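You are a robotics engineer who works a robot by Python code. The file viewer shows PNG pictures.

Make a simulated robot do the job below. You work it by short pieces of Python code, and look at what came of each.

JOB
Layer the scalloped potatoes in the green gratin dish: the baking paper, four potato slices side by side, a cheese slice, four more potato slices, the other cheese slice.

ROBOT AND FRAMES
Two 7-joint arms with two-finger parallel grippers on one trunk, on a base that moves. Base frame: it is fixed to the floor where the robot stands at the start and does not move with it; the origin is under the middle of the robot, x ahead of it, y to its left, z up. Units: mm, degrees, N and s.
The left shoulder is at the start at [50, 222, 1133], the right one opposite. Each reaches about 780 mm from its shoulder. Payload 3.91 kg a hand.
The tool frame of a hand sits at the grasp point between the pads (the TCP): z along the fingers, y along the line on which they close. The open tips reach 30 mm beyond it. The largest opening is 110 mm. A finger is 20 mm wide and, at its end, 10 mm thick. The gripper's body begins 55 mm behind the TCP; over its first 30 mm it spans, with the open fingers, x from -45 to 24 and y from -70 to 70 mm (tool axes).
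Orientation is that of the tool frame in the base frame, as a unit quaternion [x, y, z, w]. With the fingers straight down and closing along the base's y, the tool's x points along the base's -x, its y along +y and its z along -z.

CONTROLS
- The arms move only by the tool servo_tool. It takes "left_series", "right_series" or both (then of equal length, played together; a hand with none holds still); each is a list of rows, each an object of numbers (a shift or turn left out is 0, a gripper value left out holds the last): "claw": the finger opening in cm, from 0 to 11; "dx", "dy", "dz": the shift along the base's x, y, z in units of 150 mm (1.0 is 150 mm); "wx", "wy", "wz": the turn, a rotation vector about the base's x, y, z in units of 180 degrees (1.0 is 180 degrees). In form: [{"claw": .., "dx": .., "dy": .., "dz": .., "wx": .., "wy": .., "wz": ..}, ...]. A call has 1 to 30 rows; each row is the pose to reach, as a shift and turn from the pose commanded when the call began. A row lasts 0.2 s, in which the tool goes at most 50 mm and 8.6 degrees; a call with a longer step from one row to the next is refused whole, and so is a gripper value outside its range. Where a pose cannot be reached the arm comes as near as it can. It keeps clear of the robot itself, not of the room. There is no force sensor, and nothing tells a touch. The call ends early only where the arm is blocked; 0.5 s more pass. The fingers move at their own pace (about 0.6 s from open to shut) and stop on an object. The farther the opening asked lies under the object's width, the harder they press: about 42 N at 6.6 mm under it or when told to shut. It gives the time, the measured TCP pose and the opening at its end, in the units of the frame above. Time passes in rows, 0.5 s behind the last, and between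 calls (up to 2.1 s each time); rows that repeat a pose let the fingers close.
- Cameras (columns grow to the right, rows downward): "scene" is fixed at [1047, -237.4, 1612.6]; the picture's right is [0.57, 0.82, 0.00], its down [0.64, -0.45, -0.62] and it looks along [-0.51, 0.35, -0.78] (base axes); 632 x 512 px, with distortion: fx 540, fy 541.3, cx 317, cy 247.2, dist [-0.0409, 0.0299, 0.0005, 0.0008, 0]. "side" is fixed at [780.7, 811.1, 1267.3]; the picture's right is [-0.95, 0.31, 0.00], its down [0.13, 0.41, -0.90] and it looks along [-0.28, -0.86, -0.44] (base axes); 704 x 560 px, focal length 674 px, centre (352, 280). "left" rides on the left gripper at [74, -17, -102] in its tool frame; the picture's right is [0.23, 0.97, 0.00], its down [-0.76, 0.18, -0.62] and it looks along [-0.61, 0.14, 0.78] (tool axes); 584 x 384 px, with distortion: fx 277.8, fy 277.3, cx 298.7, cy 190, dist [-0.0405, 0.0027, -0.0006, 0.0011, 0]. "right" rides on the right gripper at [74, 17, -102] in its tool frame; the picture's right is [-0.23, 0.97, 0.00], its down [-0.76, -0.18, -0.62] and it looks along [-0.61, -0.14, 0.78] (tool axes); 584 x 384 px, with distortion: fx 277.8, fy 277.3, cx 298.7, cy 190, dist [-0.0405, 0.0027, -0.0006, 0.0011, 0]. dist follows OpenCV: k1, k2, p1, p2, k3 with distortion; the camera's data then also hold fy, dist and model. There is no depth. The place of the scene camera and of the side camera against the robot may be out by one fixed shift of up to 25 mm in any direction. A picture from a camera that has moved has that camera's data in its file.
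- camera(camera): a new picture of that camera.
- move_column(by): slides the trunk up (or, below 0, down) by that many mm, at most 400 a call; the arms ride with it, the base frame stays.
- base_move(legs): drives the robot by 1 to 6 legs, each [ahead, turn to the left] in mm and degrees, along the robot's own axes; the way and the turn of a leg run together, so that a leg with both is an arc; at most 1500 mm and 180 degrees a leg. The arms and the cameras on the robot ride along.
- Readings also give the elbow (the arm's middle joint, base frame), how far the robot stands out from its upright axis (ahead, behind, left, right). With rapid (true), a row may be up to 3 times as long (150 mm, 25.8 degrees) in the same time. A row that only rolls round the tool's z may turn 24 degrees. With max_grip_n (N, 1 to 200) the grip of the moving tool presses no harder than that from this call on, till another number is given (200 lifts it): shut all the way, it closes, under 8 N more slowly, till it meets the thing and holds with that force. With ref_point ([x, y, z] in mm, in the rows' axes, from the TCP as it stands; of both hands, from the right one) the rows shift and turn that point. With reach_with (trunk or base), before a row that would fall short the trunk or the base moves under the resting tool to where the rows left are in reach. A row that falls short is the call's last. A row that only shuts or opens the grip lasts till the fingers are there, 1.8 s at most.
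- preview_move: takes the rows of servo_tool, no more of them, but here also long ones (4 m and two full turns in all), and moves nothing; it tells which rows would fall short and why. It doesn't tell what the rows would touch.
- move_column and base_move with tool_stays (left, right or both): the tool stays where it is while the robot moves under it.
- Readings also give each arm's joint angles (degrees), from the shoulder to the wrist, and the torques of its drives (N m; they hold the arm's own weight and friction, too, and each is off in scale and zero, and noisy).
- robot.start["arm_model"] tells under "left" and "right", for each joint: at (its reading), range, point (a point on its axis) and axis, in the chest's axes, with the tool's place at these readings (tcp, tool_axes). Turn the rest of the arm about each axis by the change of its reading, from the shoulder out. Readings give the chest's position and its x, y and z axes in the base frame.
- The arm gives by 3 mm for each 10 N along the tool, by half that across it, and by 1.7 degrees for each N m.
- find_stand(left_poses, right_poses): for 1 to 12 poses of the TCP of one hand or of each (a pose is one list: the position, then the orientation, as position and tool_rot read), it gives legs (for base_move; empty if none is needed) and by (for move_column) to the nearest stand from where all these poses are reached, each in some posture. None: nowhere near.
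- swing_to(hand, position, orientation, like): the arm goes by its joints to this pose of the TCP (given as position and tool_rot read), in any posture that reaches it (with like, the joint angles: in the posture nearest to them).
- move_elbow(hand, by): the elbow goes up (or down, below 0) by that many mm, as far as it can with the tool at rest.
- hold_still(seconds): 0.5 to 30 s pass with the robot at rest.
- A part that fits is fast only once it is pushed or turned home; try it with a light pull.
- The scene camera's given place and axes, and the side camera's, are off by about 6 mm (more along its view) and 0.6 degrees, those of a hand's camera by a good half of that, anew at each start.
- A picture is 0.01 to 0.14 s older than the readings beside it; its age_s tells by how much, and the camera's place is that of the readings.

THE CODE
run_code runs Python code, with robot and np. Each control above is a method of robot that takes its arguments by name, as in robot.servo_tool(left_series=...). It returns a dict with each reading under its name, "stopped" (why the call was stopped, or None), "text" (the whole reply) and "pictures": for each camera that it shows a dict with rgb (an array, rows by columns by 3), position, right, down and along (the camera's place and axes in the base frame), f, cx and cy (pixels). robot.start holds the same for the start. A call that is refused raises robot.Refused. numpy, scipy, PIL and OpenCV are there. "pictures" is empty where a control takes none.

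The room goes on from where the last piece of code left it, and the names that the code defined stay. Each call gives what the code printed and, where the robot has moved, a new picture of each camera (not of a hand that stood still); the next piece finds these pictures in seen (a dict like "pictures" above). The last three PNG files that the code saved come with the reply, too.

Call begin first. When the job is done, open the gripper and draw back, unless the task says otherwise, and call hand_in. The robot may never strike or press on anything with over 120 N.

Request:
begin()

```text
The code runs in /workdir/runs/start0.
clock: 0.0
left_position: [333.5, 225.6, 1082.6]
left_tool_rot: [-0.002, 1.0, 0.0, 0.0]
left_width: 110.0
left_joint angles: [-27.6, 128.0, 46.8, 122.4, 124.6, -82.5, 54.0]
left_joint torques: [7.6, 3.42, 5.25, -2.96, 0.01, -0.16, -0.01]
left_elbow: [153.7, 447.0, 1300.1]
right_position: [317.3, -123.3, 1073.5]
right_tool_rot: [0.001, 1.0, 0.001, 0.0]
right_width: 109.8
right_joint angles: [88.3, 35.6, -59.4, 123.0, -74.0, 115.2, -89.3]
right_joint torques: [13.21, 0.13, 4.91, -0.07, -0.01, 0.11, 0.07]
right_elbow: [302.7, -380.3, 1136.6]
trunk travel left (down, up): [-375.0, 107.0]
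robot x, y, heading: [0.2, -2.4, -0.1]
stands out: [382.0, 293.0, 519.0, 451.0]
chest position: [0.4, -0.7, 1133.5]
chest axes: [[1.0, 0.0, 0.0], [0.0, 1.0, 0.0], [0.0, 0.0, 1.0]]
at 0 s; pictures: scene, right, left, side
```

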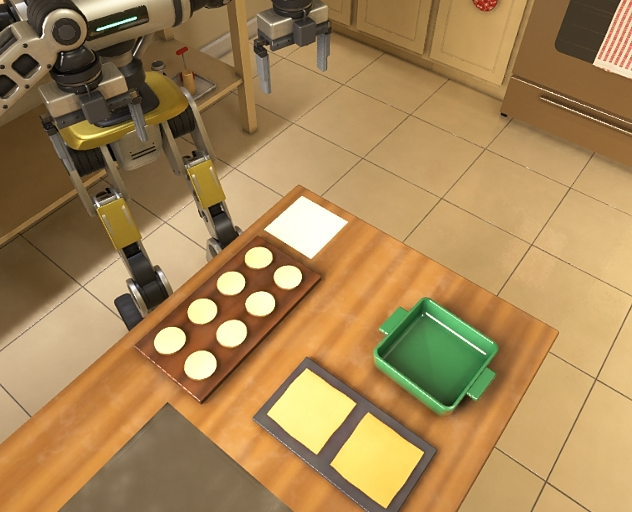

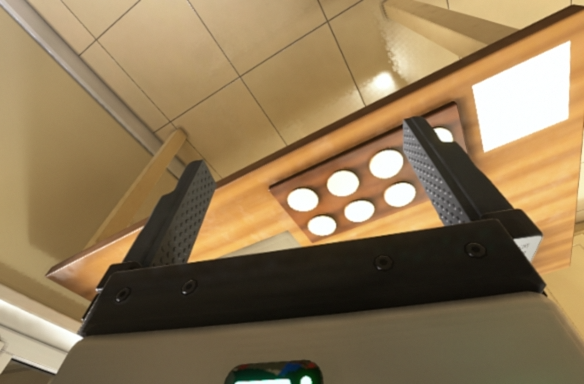

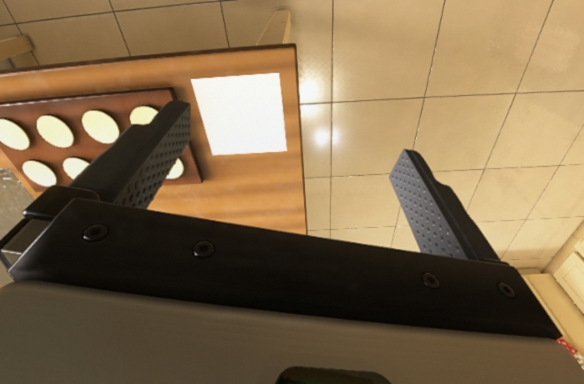

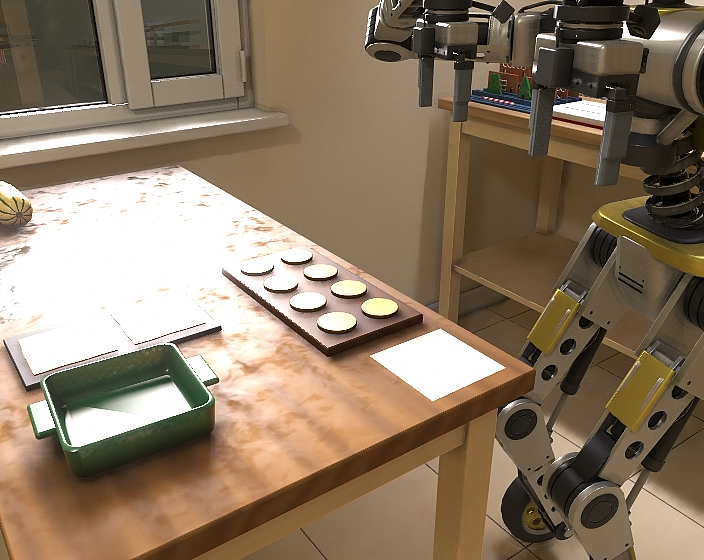

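```python
import numpy as np, cv2
from PIL import Image
s=robot.start
for k,v in s.items():
    if k not in('pictures','text'): print(k,v)
for c,p in s['pictures'].items():
    print(c,{k:v for k,v in p.items() if k!='rgb'})
def sv(p,name,box=None,z=2):
    im=Image.fromarray(p['rgb'])
    if box: im=im.crop(box)
    im=im.resize((int(im.width*z),int(im.height*z)),Image.BICUBIC); im.save(name)
sv(s['pictures']['scene'],'a.png',(100,160,600,512),3)
sv(s['pictures']['side'],'b.png',(0,220,560,500),2.5)
```

```text
stopped None
clock 0.0
left_position [333.5, 225.6, 1082.6]
left_tool_rot [-0.002, 1.0, 0.0, 0.0]
left_width 110.0
left_joint angles [-27.6, 128.0, 46.8, 122.4, 124.6, -82.5, 54.0]
left_joint torques [7.6, 3.42, 5.25, -2.96, 0.01, -0.16, -0.01]
left_elbow [153.7, 447.0, 1300.1]
right_position [317.3, -123.3, 1073.5]
right_tool_rot [0.001, 1.0, 0.001, 0.0]
right_width 109.8
right_joint angles [88.3, 35.6, -59.4, 123.0, -74.0, 115.2, -89.3]
right_joint torques [13.21, 0.13, 4.91, -0.07, -0.01, 0.11, 0.07]
right_elbow [302.7, -380.3, 1136.6]
trunk travel left (down, up) [-375.0, 107.0]
robot x, y, heading [0.2, -2.4, -0.1]
stands out [382.0, 293.0, 519.0, 451.0]
chest position [0.4, -0.7, 1133.5]
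chest axes [[1.0, 0.0, 0.0], [0.0, 1.0, 0.0], [0.0, 0.0, 1.0]]
arm_model {'left': {'at': [-27.57, 127.97, 46.8, 122.39, 124.61, -82.53, 53.97], 'range': [[-66.0, 170.0], [-23.0, 147.0], [-147.0, 147.0], [2.0, 144.0], [-164.0, 164.0], [-115.0, 115.0], [-172.0, 172.0]], 'point': [[50.0, 157.8, 0.0], [50.0, 222.2, 0.0], [75.4, 292.6, 48.7], [152.2, 447.9, 166.2], [220.2, 382.6, 165.5], [334.7, 225.7, 140.1], [334.7, 225.7, 85.1]], 'axis': [[0.0, -1.0, 0.0], [0.8864, 0.0, -0.4629], [-0.2848, -0.7883, -0.5454], [0.3964, 0.4212, -0.8158], [-0.5844, 0.801, 0.1296], [-0.8079, -0.5893, -0.0006], [-0.0007, 0.0, 1.0]], 'slides': [False, False, False, False, False, False, False], 'tcp': [334.8, 225.7, -49.9], 'tool_axes': [[-1.0, -0.0014, -0.0007], [-0.0014, 1.0, 0.0], [0.0007, 0.0, -1.0]]}, 'right': {'at': [88.34, 35.59, -59.44, 123.01, -74.04, 115.16, -89.33], 'range': [[-66.0, 170.0], [-23.0, 147.0], [-147.0, 147.0], [2.0, 144.0], [-164.0, 164.0], [-115.0, 115.0], [-172.0, 172.0]], 'point': [[50.0, -157.8, 0.0], [50.0, -222.2, 0.0], [122.6, -274.2, -2.1], [302.2, -381.4, 2.9], [320.5, -300.2, 47.2], [318.5, -123.1, 130.8], [318.5, -123.0, 75.8]], 'axis': [[0.0, -1.0, 0.0], [-0.029, 0.0, -0.9996], [0.8128, -0.582, -0.0236], [-0.2708, -0.4134, 0.8693], [-0.0103, 0.9043, 0.4268], [-0.9999, -0.0112, -0.0005], [0.0005, 0.0018, -1.0]], 'slides': [False, False, False, False, False, False, False], 'tcp': [318.6, -122.8, -59.2], 'tool_axes': [[-1.0, 0.0006, -0.0005], [0.0006, 1.0, 0.0018], [0.0005, 0.0018, -1.0]]}}
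scene {'position': array([1047. , -237.4, 1612.6]), 'right': array([0.5708, 0.8211, 0.    ]), 'down': array([ 0.6437, -0.4475, -0.6208]), 'along': array([-0.5097,  0.3543, -0.784 ]), 'f': 540.0, 'cx': 317.0, 'cy': 247.2, 'fy': 541.3, 'dist': array([-0.0409,  0.0299,  0.0005,  0.0008,  0.    ]), 'model': 'radial', 'age_s': 0.068}
right {'position': array([ 244.3, -105.9, 1173.9]), 'right': array([0.2267, 0.974 , 0.0028]), 'down': array([ 0.7609, -0.1789,  0.6236]), 'along': array([ 0.6079, -0.1392, -0.7817]), 'f': 277.8, 'cx': 298.7, 'cy': 190.0, 'fy': 277.3, 'dist': array([-0.0405,  0.0027, -0.0006,  0.0011,  0.    ]), 'model': 'radial', 'age_s': 0.042}
left {'position': array([ 260.4,  210.1, 1184.9]), 'right': array([-2.289e-01,  9.734e-01, -4.000e-04]), 'down': array([0.7596, 0.1789, 0.6253]), 'along': array([ 0.6088,  0.1428, -0.7804]), 'f': 277.8, 'cx': 298.7, 'cy': 190.0, 'fy': 277.3, 'dist': array([-0.0405,  0.0027, -0.0006,  0.0011,  0.    ]), 'model': 'radial', 'age_s': 0.048}
side {'position': array([ 780.7,  811.1, 1267.3]), 'right': array([-0.951 ,  0.3091,  0.    ]), 'down': array([ 0.1345,  0.4139, -0.9003]), 'along': array([-0.2783, -0.8562, -0.4352]), 'f': 673.5, 'cx': 352.0, 'cy': 280.0, 'age_s': 0.092}
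at 0 s; pictures: a.png, b.png
```

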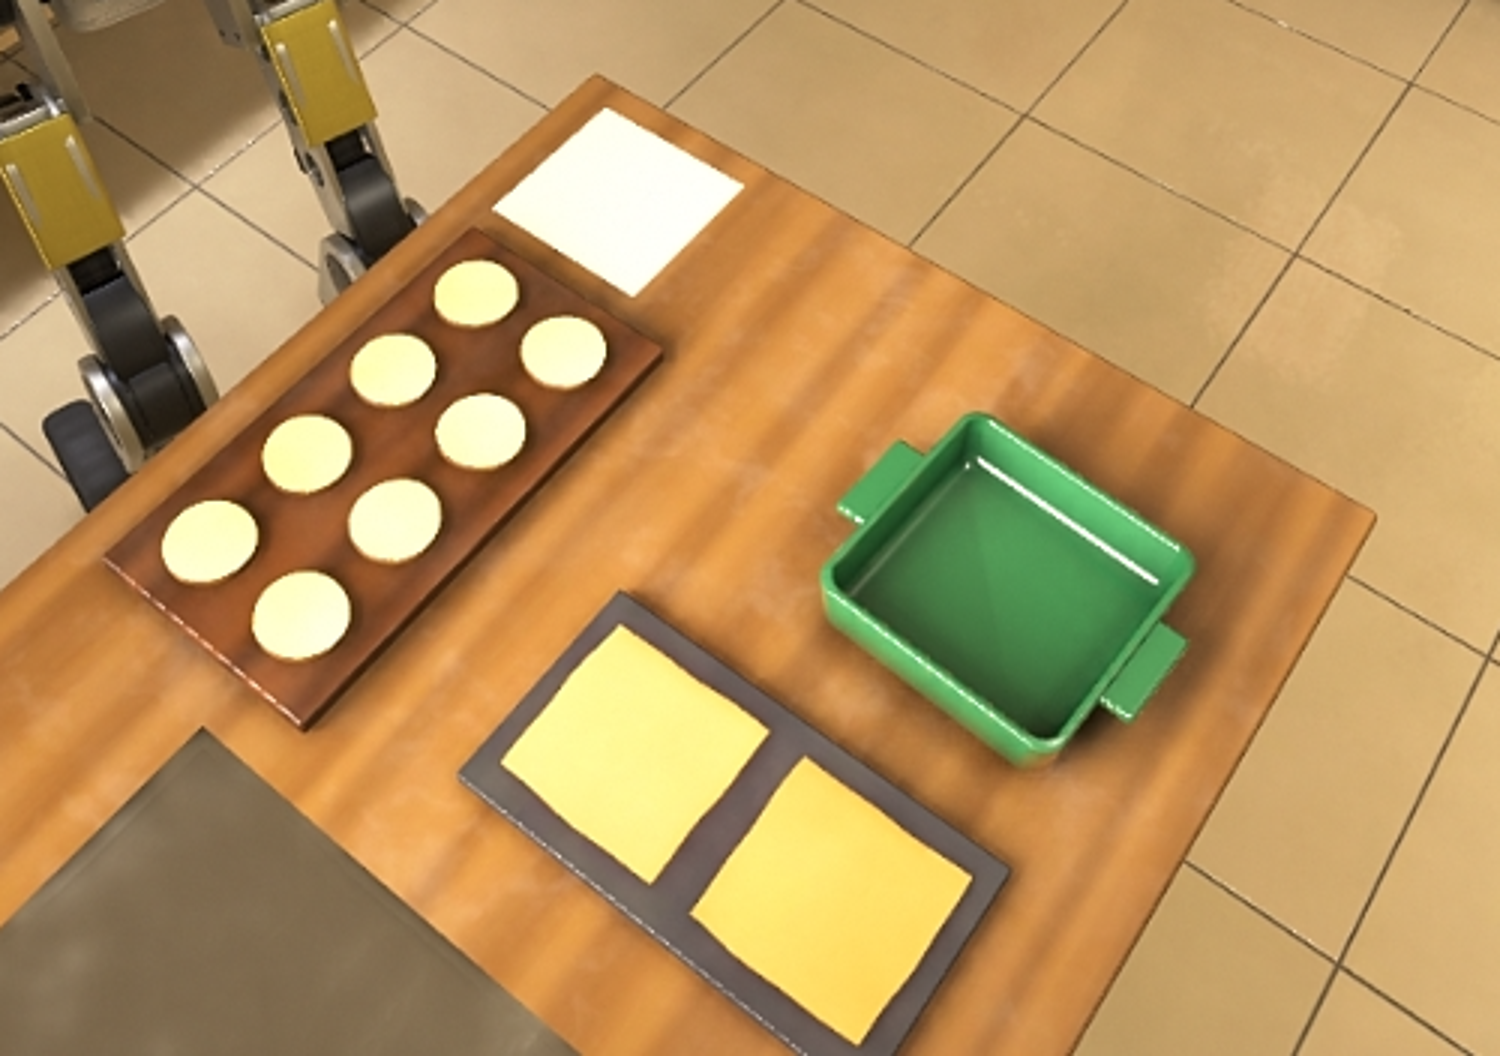

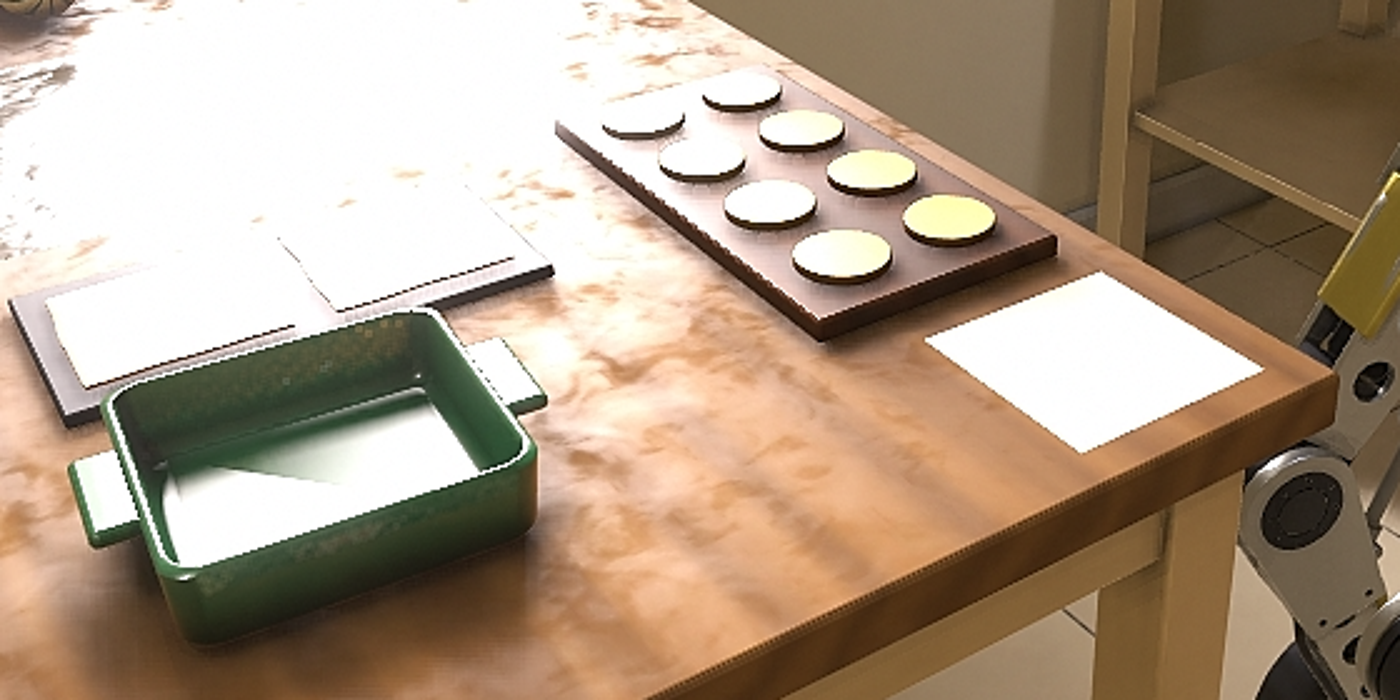

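```python
from scipy.spatial.transform import Rotation as Rot
def KD(p):
    K=np.array([[p['f'],0,p['cx']],[0,p.get('fy',p['f']),p['cy']],[0,0,1.]])
    return K,np.array(p.get('dist',np.zeros(5)),float)
def Rc(p): return np.array([p['right'],p['down'],p['along']],float)
def ray(p,u,v):
    K,D=KD(p); n=cv2.undistortPoints(np.array([[[u,v]]],float),K,D)[0,0]
    d=Rc(p).T@np.array([n[0],n[1],1]); return np.array(p['position'],float),d/np.linalg.norm(d)
def onz(p,u,v,z):
    o,d=ray(p,u,v); return o+d*(z-o[2])/d[2]
def proj(p,X):
    K,D=KD(p); X=np.atleast_2d(X).astype(float)
    c=(X-p['position'])@Rc(p).T
    return cv2.projectPoints(c,np.zeros(3),np.zeros(3),K,D)[0][:,0]
def tri(obs):
    A=np.zeros((3,3));b=np.zeros(3);rs=[]
    for p,u,v in obs:
        o,d=ray(p,u,v);M=np.eye(3)-np.outer(d,d);A+=M;b+=M@o;rs.append((o,M))
    X=np.linalg.solve(A,b); return X,[round(float(np.linalg.norm(M@(X-o))),1) for o,M in rs]
np.set_printoptions(precision=1,suppress=True)
P0=s['pictures']
sc=[(302,196),(347.7,221.7),(311,258.7),(264.3,229)]
sd=[(505.2,368),(433.6,401.2),(370,356),(440.4,328.4)]
lf=[(279,73),(287,151),(213,155),(192,79)]
rt=[(570,41),(569,119),(485,151),(473,85)]
for i in range(4):
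    print(tri([(P0['scene'],*sc[i]),(P0['side'],*sd[i])]),tri([(P0['left'],*lf[i]),(P0['right'],*rt[i])]))
sv(P0['left'],'a.png',None,2.5); sv(P0['right'],'b.png',None,2.5)
```

```text
(array([377.7, 186.9, 792.7]), [4.9, 4.9]) (array([375.3, 208.7, 802.3]), [4.1, 4.1])
(array([491.3, 222.1, 792.7]), [3.5, 3.5]) (array([489.7, 243.7, 802.6]), [3.5, 3.5])
(array([529.1, 107.4, 794.7]), [2.1, 2.1]) (array([521.8, 128.9, 802.6]), [1.5, 1.5])
(array([414. ,  73. , 795.7]), [3.6, 3.6]) (array([408.2,  95.1, 802. ]), [3.1, 3.1])
at 0 s; pictures: a.png, b.png
```

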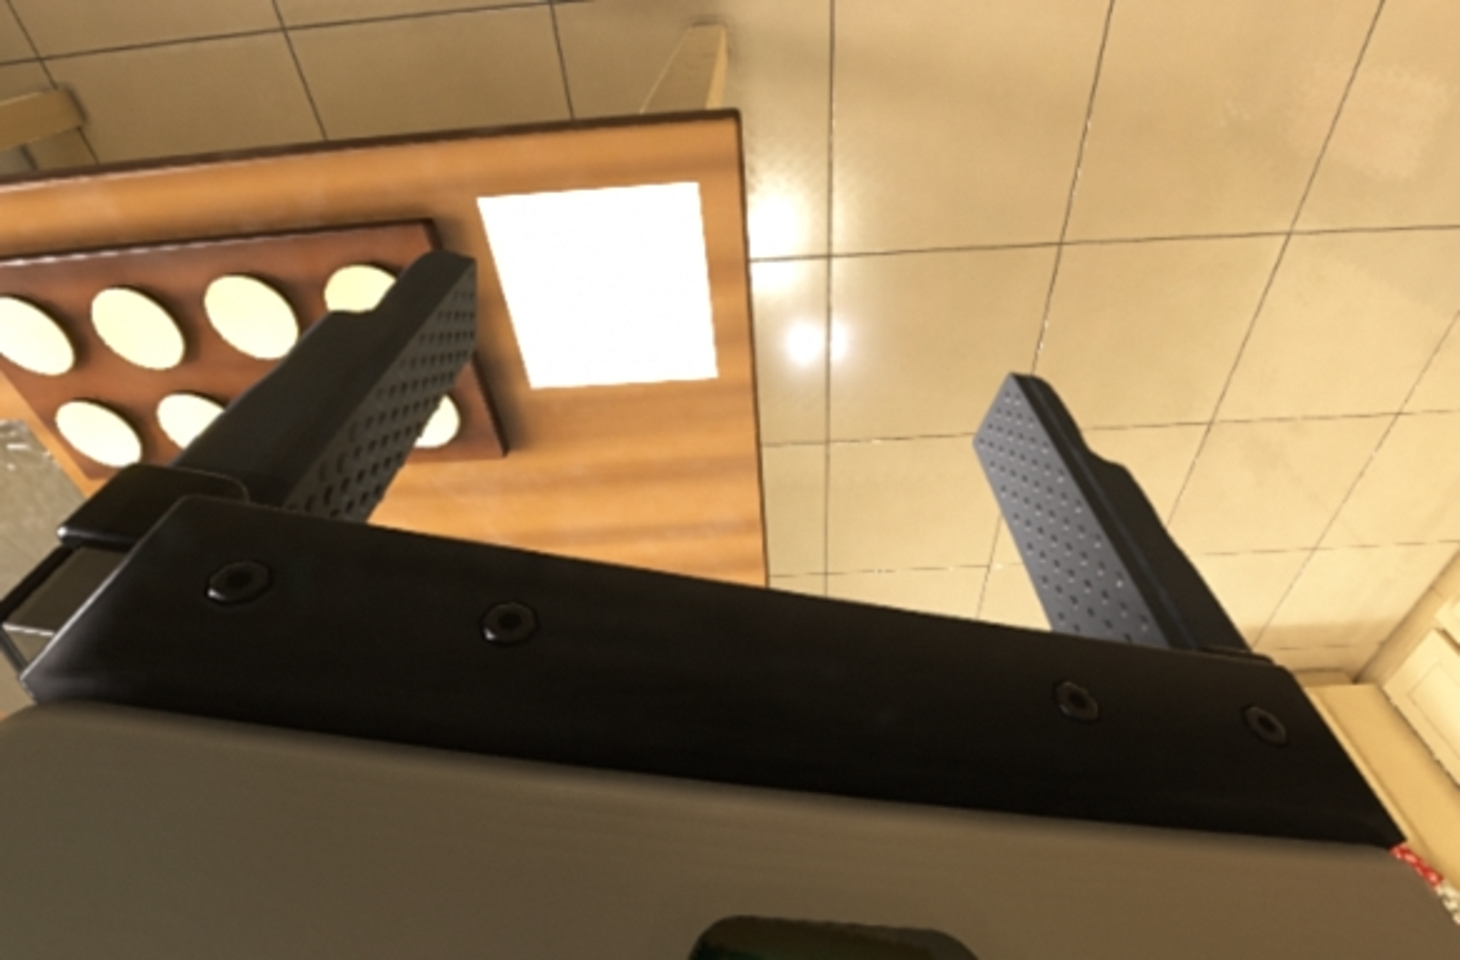

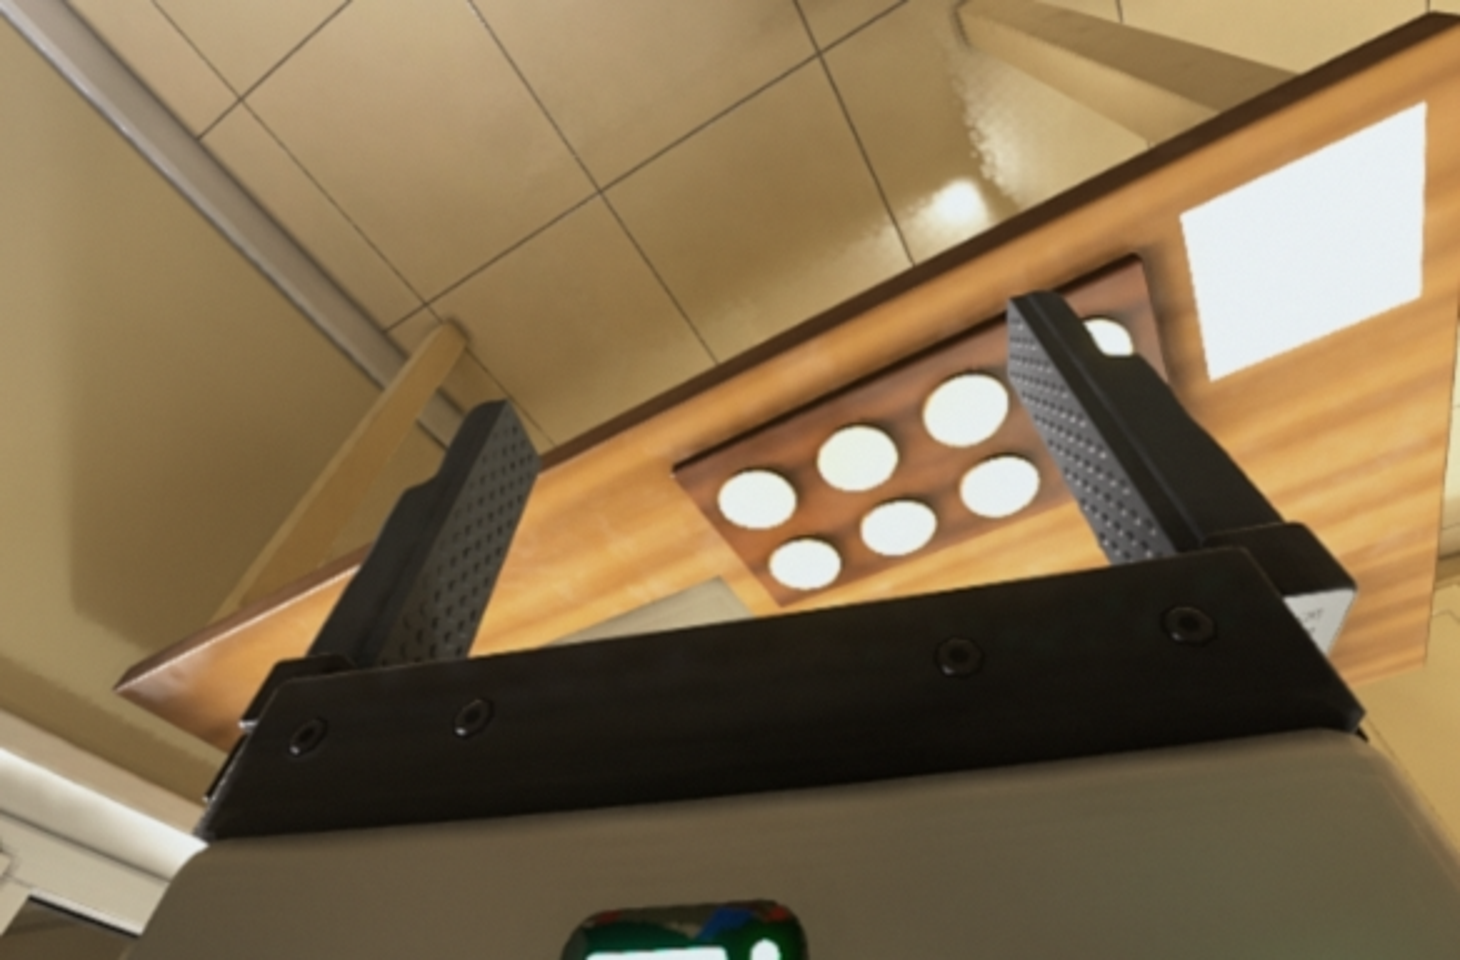

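```python
off=np.array([-4,21.7,8])
def fix(p,o=off):
    q=dict(p);q['position']=np.array(p['position'])+o;return q
S=fix(P0['scene']);D=fix(P0['side'])
A=lambda u,v:(100+u/3,160+v/3); B=lambda u,v:(u/2.5,220+v/2.5)
def T(a,b): return tri([(S,*A(*a)),(D,*B(*b))])
print('table corner',T((597,73),(1338,375)), onz(S,*A(1377,515),802))
print('board',T((662,348),(820,322)),T((477,228),(1057,237)),T((302,722),(556,122)),onz(S,*A(105,555),815))
pa=[(476,292),(393,369),(307,453),(210,540),(563,350),(480,430),(394,519),(301,614)]
pb=[(949,216),(871,170),(801,128),(742,90),(842,254),(770,201),(701,157),(643,115)]
for a,b in zip(pa,pb): print('pot',T(a,b))
print('slate',T((621,591),(553,267)),T((1009,869),(65,418)),onz(S,*A(459,776),810))
print('cheese',T((620,625),(514,257)),T((768,731),(336,310)),T((805,757),(296,325)),T((972,879),(86,387)))
for a in [(620,625),(768,731),(652,883),(501,762),(805,757),(972,879),(858,1044),(691,913)]: print(onz(S,*A(*a),812))
print('handles',T((905,440),(546,400)),T((838,503),(500,338)),T((1186,640),(92,537)),T((1132,716),(68,465)))
for a in [(975,412),(1194,560),(1045,755),(821,583)]: print(onz(S,*A(*a),850))
```

```text
table corner (array([339.7, 223.4, 799.6]), [5.5, 5.5]) [902.6 392.  802. ]
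board (array([577.2, 115.4, 816.2]), [1.3, 1.3]) (array([428.1,  72.4, 816.2]), [4.2, 4.2]) (array([ 668.7, -174.6,  817.2]), [1.7, 1.7]) [ 516.3 -220.6  815. ]
pot (array([480.4,  42.1, 824.3]), [2.3, 2.3])
pot (array([503.2, -28.7, 824.4]), [1.0, 1.0])
pot (array([527. , -98.2, 825. ]), [0.6, 0.6])
pot (array([ 547.4, -168.6,  825. ]), [0.1, 0.1])
pot (array([549. ,  62.5, 823.4]), [1.0, 1.0])
pot (array([570.5,  -8.3, 824.8]), [0.4, 0.4])
pot (array([594.7, -78.1, 825.1]), [0.7, 0.7])
pot (array([ 617.2, -147.6,  826. ]), [0.6, 0.6])
slate (array([697.4,   5. , 811.3]), [0.8, 0.8]) (array([935.5,  78.1, 811.7]), [4.5, 4.5]) [ 735.  -121.4  810. ]
cheese (array([716.1,  -7.7, 814.6]), [1.6, 1.6]) (array([810.7,  21.8, 815.6]), [3.0, 3.0]) (array([831.6,  29.3, 814.4]), [2.4, 2.4]) (array([928.2,  58.5, 815. ]), [3.5, 3.5])
[713.3  -7.  812. ]
[806.6  22.5 812. ]
[835.9 -71.3 812. ]
[ 741.7 -100.1  812. ]
[828.6  29.7 812. ]
[924.3  58.8 812. ]
[950.7 -34.9 812. ]
[858.5 -63.9 812. ]
handles (array([723.7, 180.8, 842. ]), [0.1, 0.1]) (array([736.1, 123.4, 843.9]), [1.4, 1.4]) (array([905.5, 221.9, 843.2]), [4.4, 4.4]) (array([919.1, 168.8, 844.2]), [4.5, 4.5])
[735.6 221.3 850. ]
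[872.5 254.4 850. ]
[905.4 115.4 850. ]
[769.3  83.2 850. ]
at 0 s; pictures: none, as the robot has not moved
```

```python
for n,uv in dict(oven=(503,113),oven2=(631,172),cab=(430,78),cab2=(330,35),leg2=(249,131),base2=(0,245)).items(): print(n,onz(S,*uv,0))
print('t2 leg side',onz(D,447,325,0), tri([(S,249,131),(D,447,325)]))
sv(P0['scene'],'a.png',(0,0,340,340),3.5)
sv(P0['side'],'b.png',(380,0,704,560),2.2)
for pose in ([821,168,845],[891,-3,842],[449,169,832]):
    print(robot.find_stand(left_poses=[pose+[0,1,0,0]]))
```

```text
oven [-174.5 1717.5    0. ]
oven2 [ 426.6 1876.     0. ]
cab [-586.2 1621.4    0. ]
cab2 [-1211.1  1439.5     0. ]
leg2 [-752.2  648.8    0. ]
base2 [-723.5 -488.9    0. ]
t2 leg side [ -262.  -1188.1     0. ] (array([369.9, 143.4, 903.6]), [81.6, 81.6])
{'stopped': None, 'text': 'legs: [[0.0, -33.7], [270.4, 0.0], [0.0, 3.7]]\nby: -100.0', 'legs': [[0.0, -33.7], [270.4, 0.0], [0.0, 3.7]], 'by': -100.0, 'pictures': {}}
{'stopped': None, 'text': 'legs: [[0.0, -33.7], [270.4, 0.0], [0.0, -26.3]]\nby: 0.0', 'legs': [[0.0, -33.7], [270.4, 0.0], [0.0, -26.3]], 'by': 0.0, 'pictures': {}}
{'stopped': None, 'text': 'legs: []\nby: 0.0', 'legs': [], 'by': 0.0, 'pictures': {}}
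at 0 s; pictures: scene, side, a.png, b.png
```

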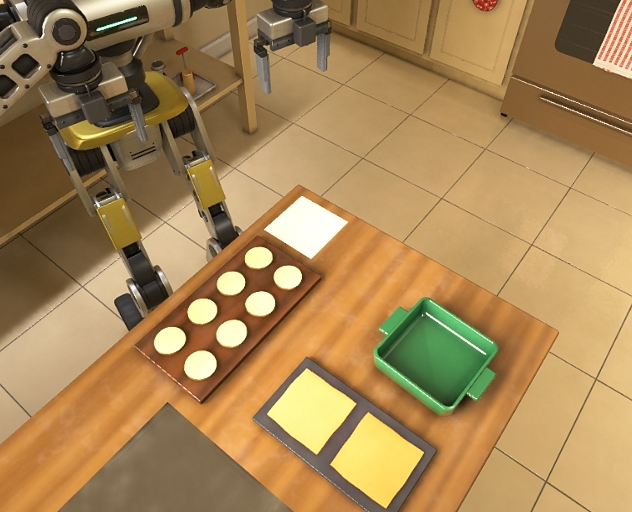

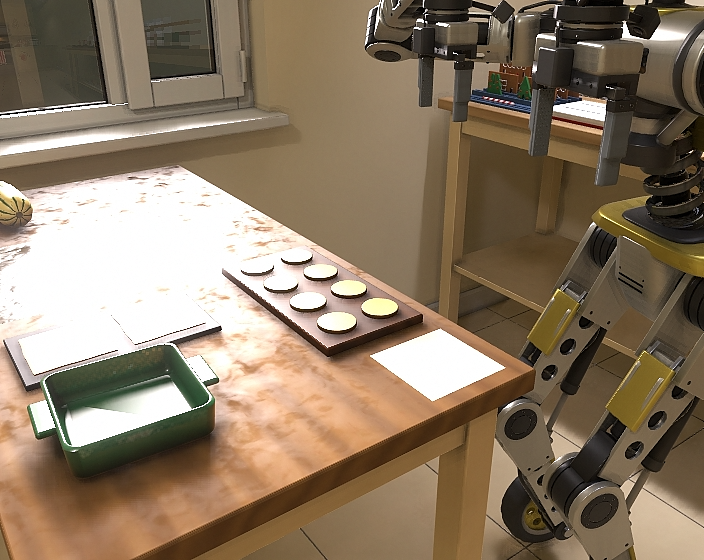

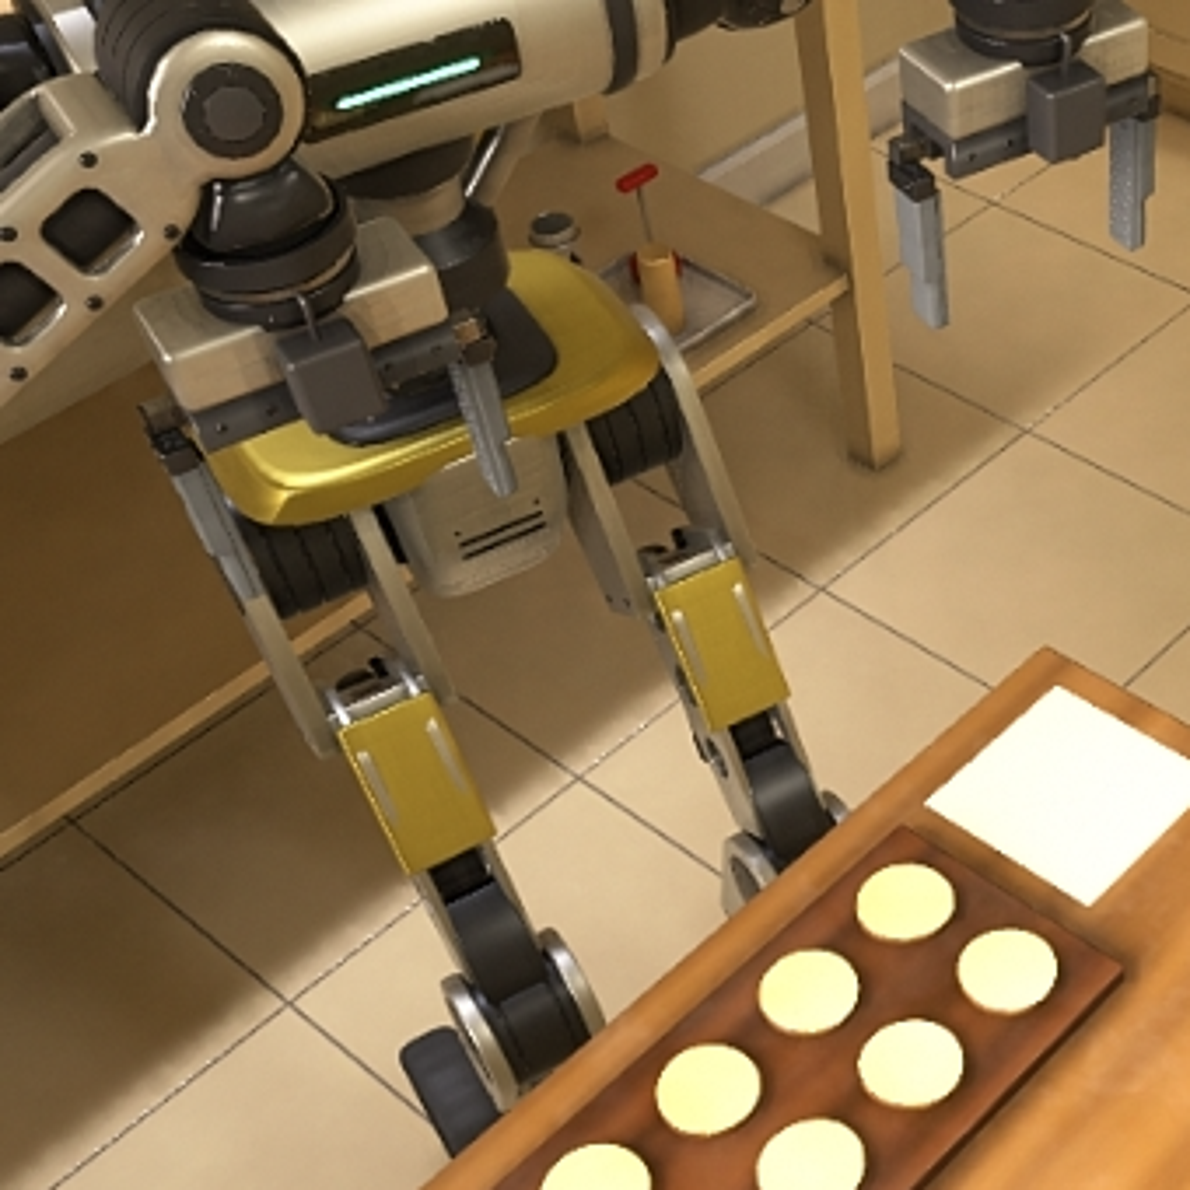

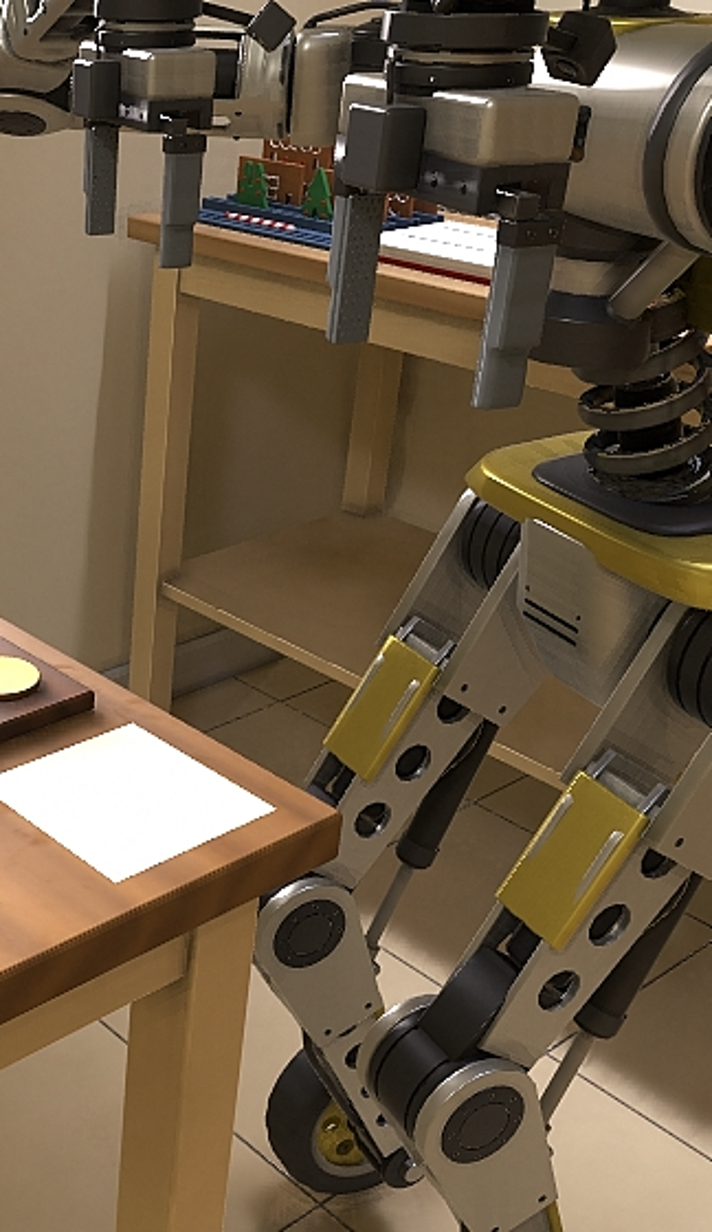

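```python
A2=lambda u,v:(u/3.5,v/3.5); B2=lambda u,v:(380+u/2.2,v/2.2)
def T2(a,b): return tri([(S,*A2(*a)),(D,*B2(*b))])
print('knee',T2((572,990),(310,932)))
print('pelvis corner',T2((280,490),(478,465)))
print('thigh plate',T2((412,875),(325,745)),T2((343,727),(390,635)), T2((790,695),(557,950)),T2((738,560),(645,815)))
print('pelvis box',T2((500,530),(550,615)))
print('table leg',onz(P0['left'],707/2.5,28/2.5,0), onz(P0['right'],445/2.5,322/2.5,0),onz(P0['right'],965/2.5,25/2.5,0))
print('table far corner',onz(P0['right'],115/2.5,690/2.5,802))
```

```text
knee (array([131.9, -85.8, 437.4]), [5.8, 5.8])
pelvis corner (array([   3.4, -122.1,  855.3]), [3.5, 3.5])
thigh plate (array([  93.9, -153.4,  587.4]), [4.7, 4.7]) (array([  43.8, -150.1,  692.3]), [3.9, 3.9]) (array([ 87.5, 150.2, 583.7]), [7.0, 7.0]) (array([ 37.3, 149.4, 687.1]), [9.6, 9.6])
pelvis box (array([ 12.7,  -2.6, 772.3]), [6.9, 6.9])
table leg [384.4 178.7   0. ] [ 675.6 -777.2    0. ] [418.3 180.1   0. ]
table far corner [ 652.4 -822.1  802. ]
at 0 s; pictures: none, as the robot has not moved
```

```python
def show(r):
    print({k:r[k] for k in r if k in('stopped','clock','left_position','left_tool_rot','left_width','right_position','right_tool_rot','right_width','robot x, y, heading','chest position','stands out')})
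r=robot.base_move(legs=[[0,107],[560,0],[0,-90]]);show(r)
print(r['text'])
```

```text
{'stopped': None, 'clock': 11.6, 'left_position': [63.3, 845.4, 1082.8], 'left_tool_rot': [-0.166, 0.986, 0.0, 0.0], 'left_width': 110.0, 'right_position': [160.4, 510.6, 1073.2], 'right_tool_rot': [-0.164, 0.986, 0.0, 0.0], 'right_width': 109.8, 'robot x, y, heading': [-178.5, 519.3, 19.1], 'stands out': [382.0, 293.0, 519.0, 451.0], 'chest position': [-179.2, 523.3, 1132.6]}
clock: 11.6
left_position: [63.3, 845.4, 1082.8]
left_tool_rot: [-0.166, 0.986, 0.0, 0.0]
left_width: 110.0
left_joint angles: [-27.5, 128.0, 46.7, 122.4, 124.6, -82.5, 54.0]
left_joint torques: [7.6, 3.17, 5.24, -2.73, -0.02, -0.11, -0.01]
left_elbow: [-182.9, 995.7, 1302.8]
right_position: [160.4, 510.6, 1073.2]
right_tool_rot: [-0.164, 0.986, 0.0, 0.0]
right_width: 109.8
right_joint angles: [88.3, 35.7, -59.4, 123.1, -74.0, 115.2, -89.3]
right_joint torques: [13.69, -0.18, 4.77, -0.17, 0.01, 0.16, 0.07]
right_elbow: [229.5, 258.7, 1134.8]
trunk travel left (down, up): [-375.0, 107.0]
robot x, y, heading: [-178.5, 519.3, 19.1]
stands out: [382.0, 293.0, 519.0, 451.0]
chest position: [-179.2, 523.3, 1132.6]
chest axes: [[0.9455, 0.3256, 0.0], [-0.3256, 0.9455, -0.0002], [-0.0001, 0.0001, 1.0]]
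at 12 s; pictures: scene, right, left, side
```

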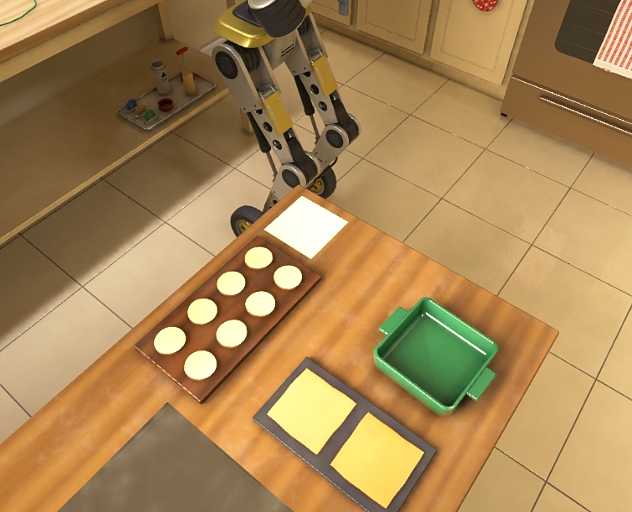

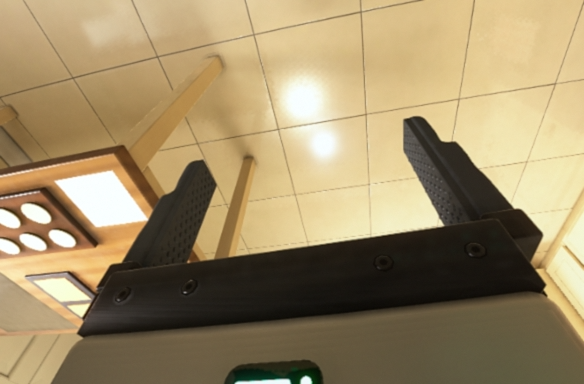

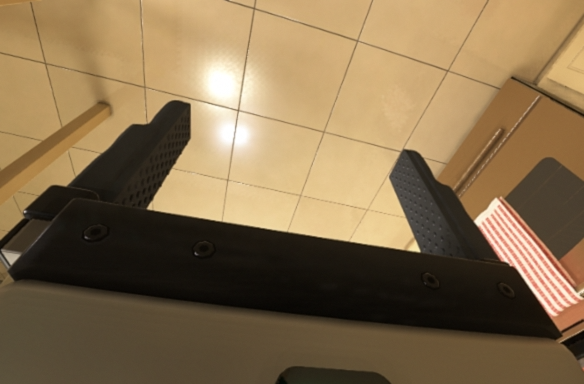

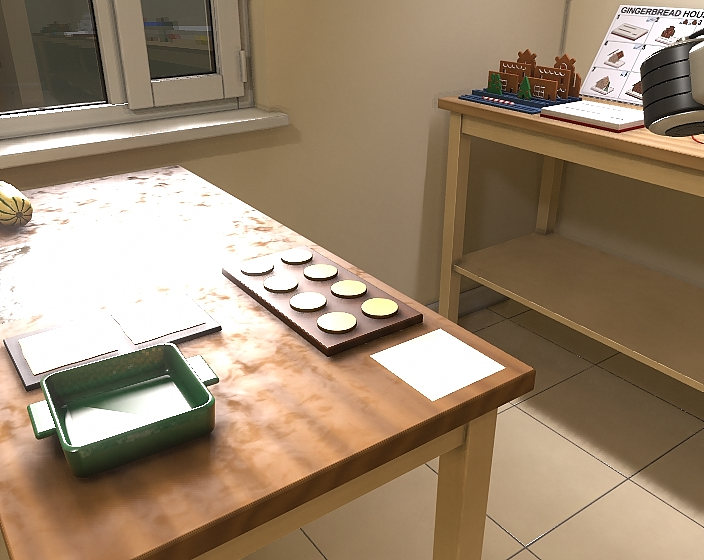

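```python
REF={k:dict(v) for k,v in seen.items()}
r=robot.base_move(legs=[[0,-2.1],[705,0],[0,-90]]);show(r)
```

```text
{'stopped': None, 'clock': 19.6, 'left_position': [831.3, 487.4, 1084.1], 'left_tool_rot': [0.59, 0.808, 0.0, 0.001], 'left_width': 110.0, 'right_position': [494.7, 397.5, 1074.5], 'right_tool_rot': [0.59, 0.807, 0.002, 0.0], 'right_width': 109.8, 'robot x, y, heading': [513.6, 740.7, -72.5], 'stands out': [382.0, 293.0, 519.0, 452.0], 'chest position': [516.2, 738.0, 1132.4]}
at 20 s; pictures: scene, right, left, side
```

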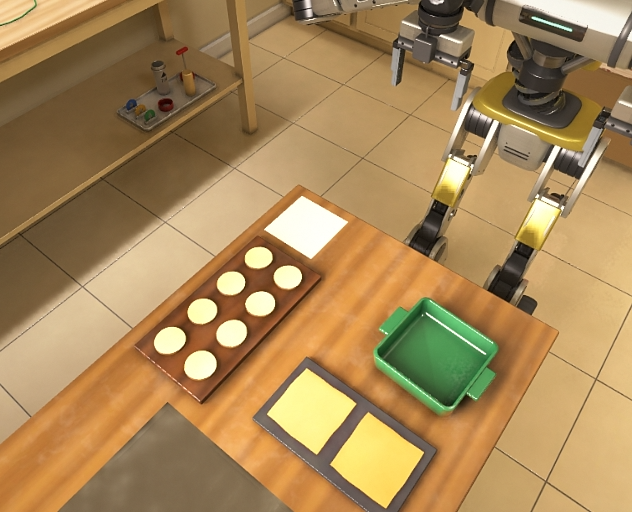

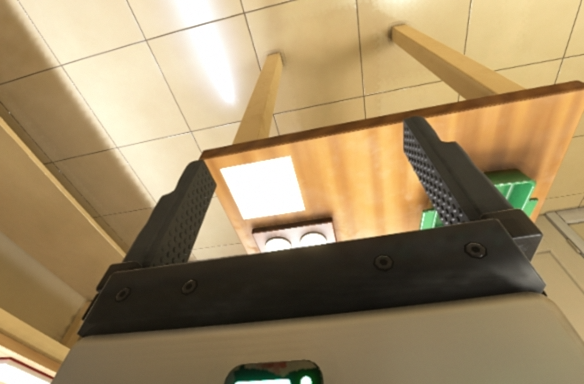

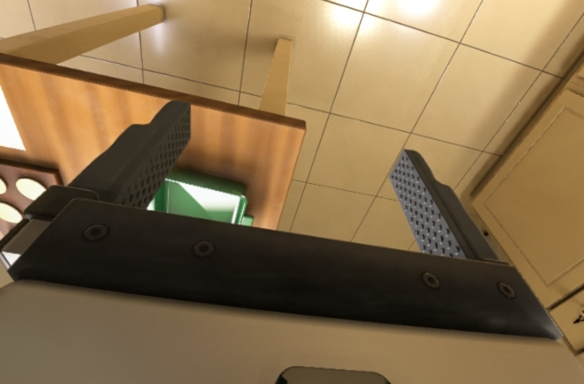

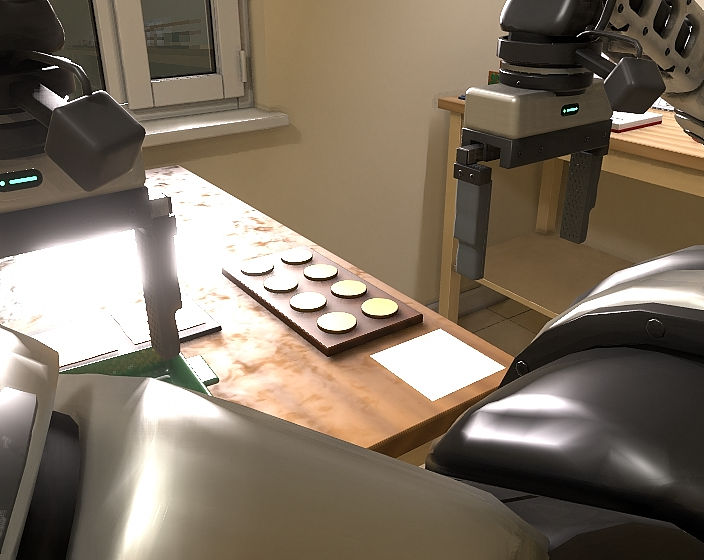

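```python
TH=np.radians(-73.2)
RW=Rot.from_euler('z',TH); O=np.array([340,223,0.])
def toW(X): return RW.inv().apply(np.asarray(X,float)-O)
def toB(X): return RW.apply(np.asarray(X,float))+O
def camW(p):
    q=dict(p); q['position']=toW(p['position'])
    for k in('right','down','along'): q[k]=RW.inv().apply(p[k])
    return q
L=camW(seen['left']);Rr=camW(seen['right'])
print('legs',onz(L,285,39,0),onz(L,155,12,0),onz(Rr,275,55,0),onz(Rr,395,32,0))
print('corners',onz(L,305,127,802),onz(Rr,203,157,802))
print('paper',[onz(Rr,*a,802) for a in [(220,168),(291,156),(305,209),(243,219)]])
print(toW([513.6,740.7,0]))
sv(seen['left'],'a.png',None,2.5); sv(seen['right'],'b.png',None,2.5)
```

```text
legs [ 25.4 529.2   0. ] [47.6 43.6  0. ] [35.5 71.3  0. ] [ 51.4 533.2   0. ]
corners [ -7.8 584.7 802. ] [ -4.1  19.9 802. ]
paper [array([ 21.3,  38.2, 802. ]), array([ 24. , 155.3, 802. ]), array([138.3, 154.4, 802. ]), array([138.4,  36.1, 802. ])]
[-445.4  315.8    0. ]
at 20 s; pictures: a.png, b.png
```

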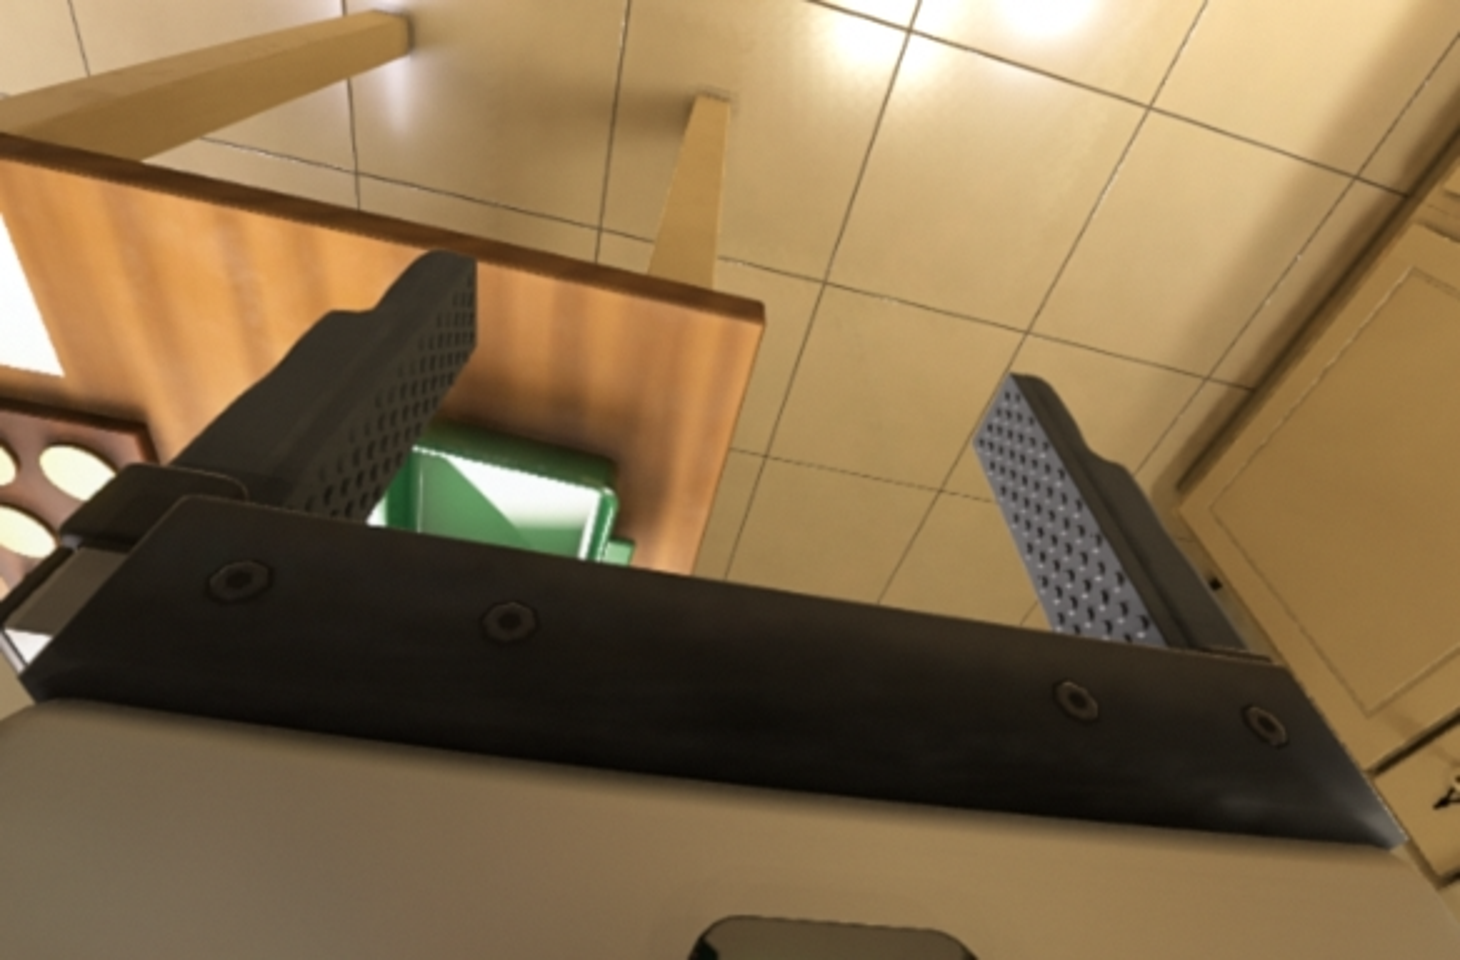

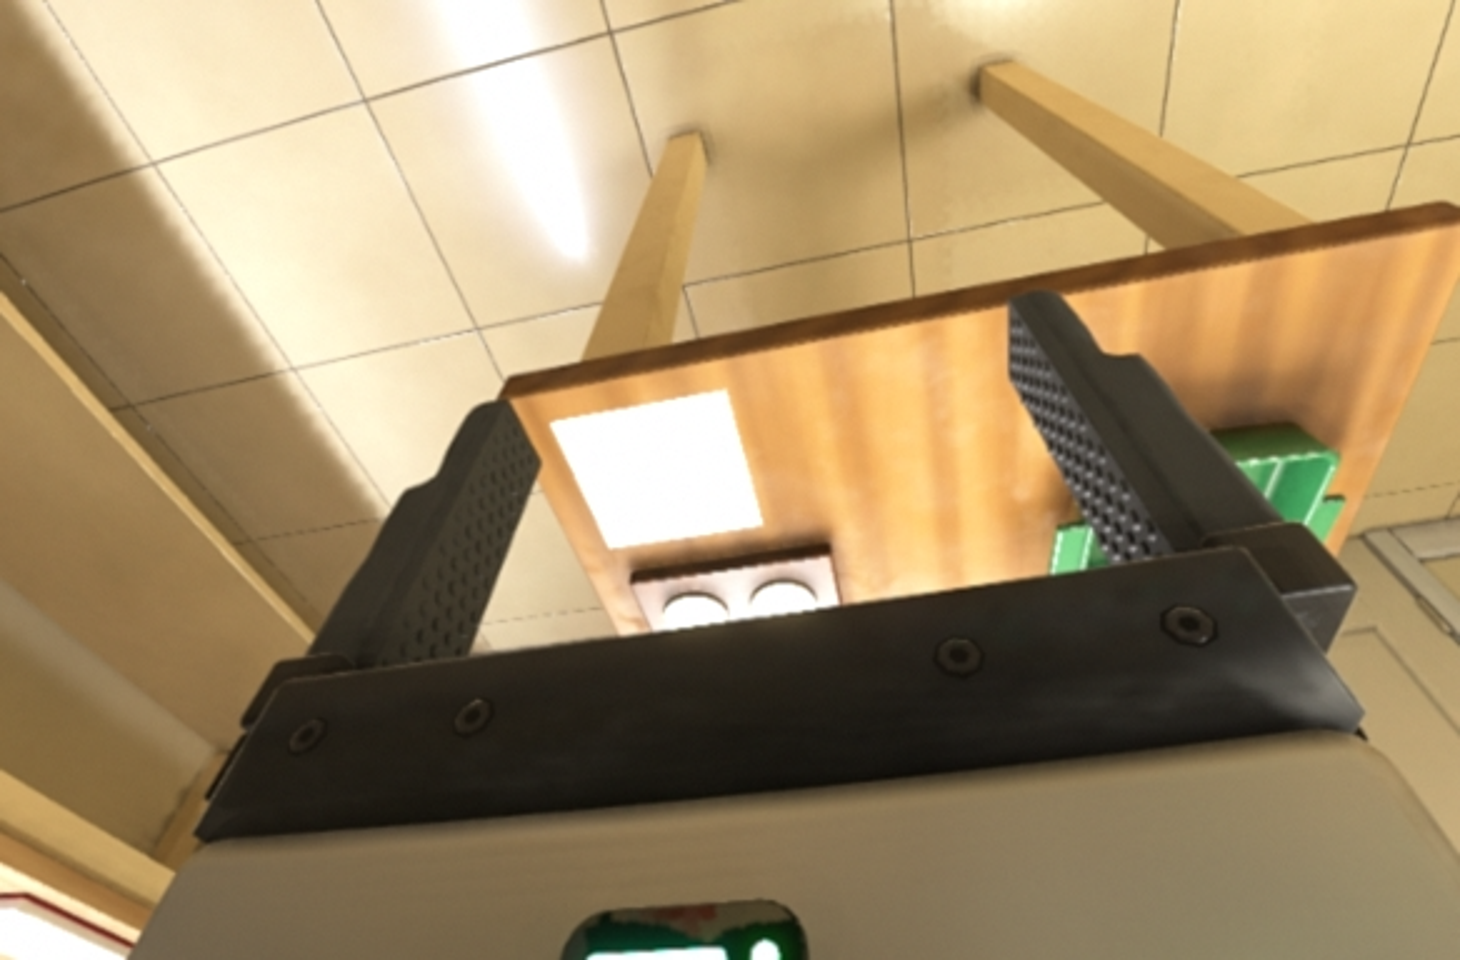

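```python
r=robot.base_move(legs=[[0,-6],[275,0],[0,5.3]]);show(r)
x,y,h=r['robot x, y, heading'];print(toW([x,y,0]),h+73.2)
```

```text
{'stopped': "stopped in leg 2: the robot was blocked (the scanner: something stands in the base's way); the commanded pose is now the measured one", 'clock': 26.4, 'left_position': [857.4, 199.6, 1082.9], 'left_tool_rot': [0.631, 0.776, -0.001, 0.0], 'left_width': 110.0, 'right_position': [512.9, 145.0, 1074.1], 'right_tool_rot': [0.632, 0.775, 0.001, 0.0], 'right_width': 109.8, 'robot x, y, heading': [568.6, 480.5, -78.6], 'stands out': [382.0, 293.0, 519.0, 451.0], 'chest position': [568.8, 482.7, 1133.2]}
[-180.4  293.3    0. ] -5.3999999999999915
at 26 s; pictures: scene, right, left, side
```

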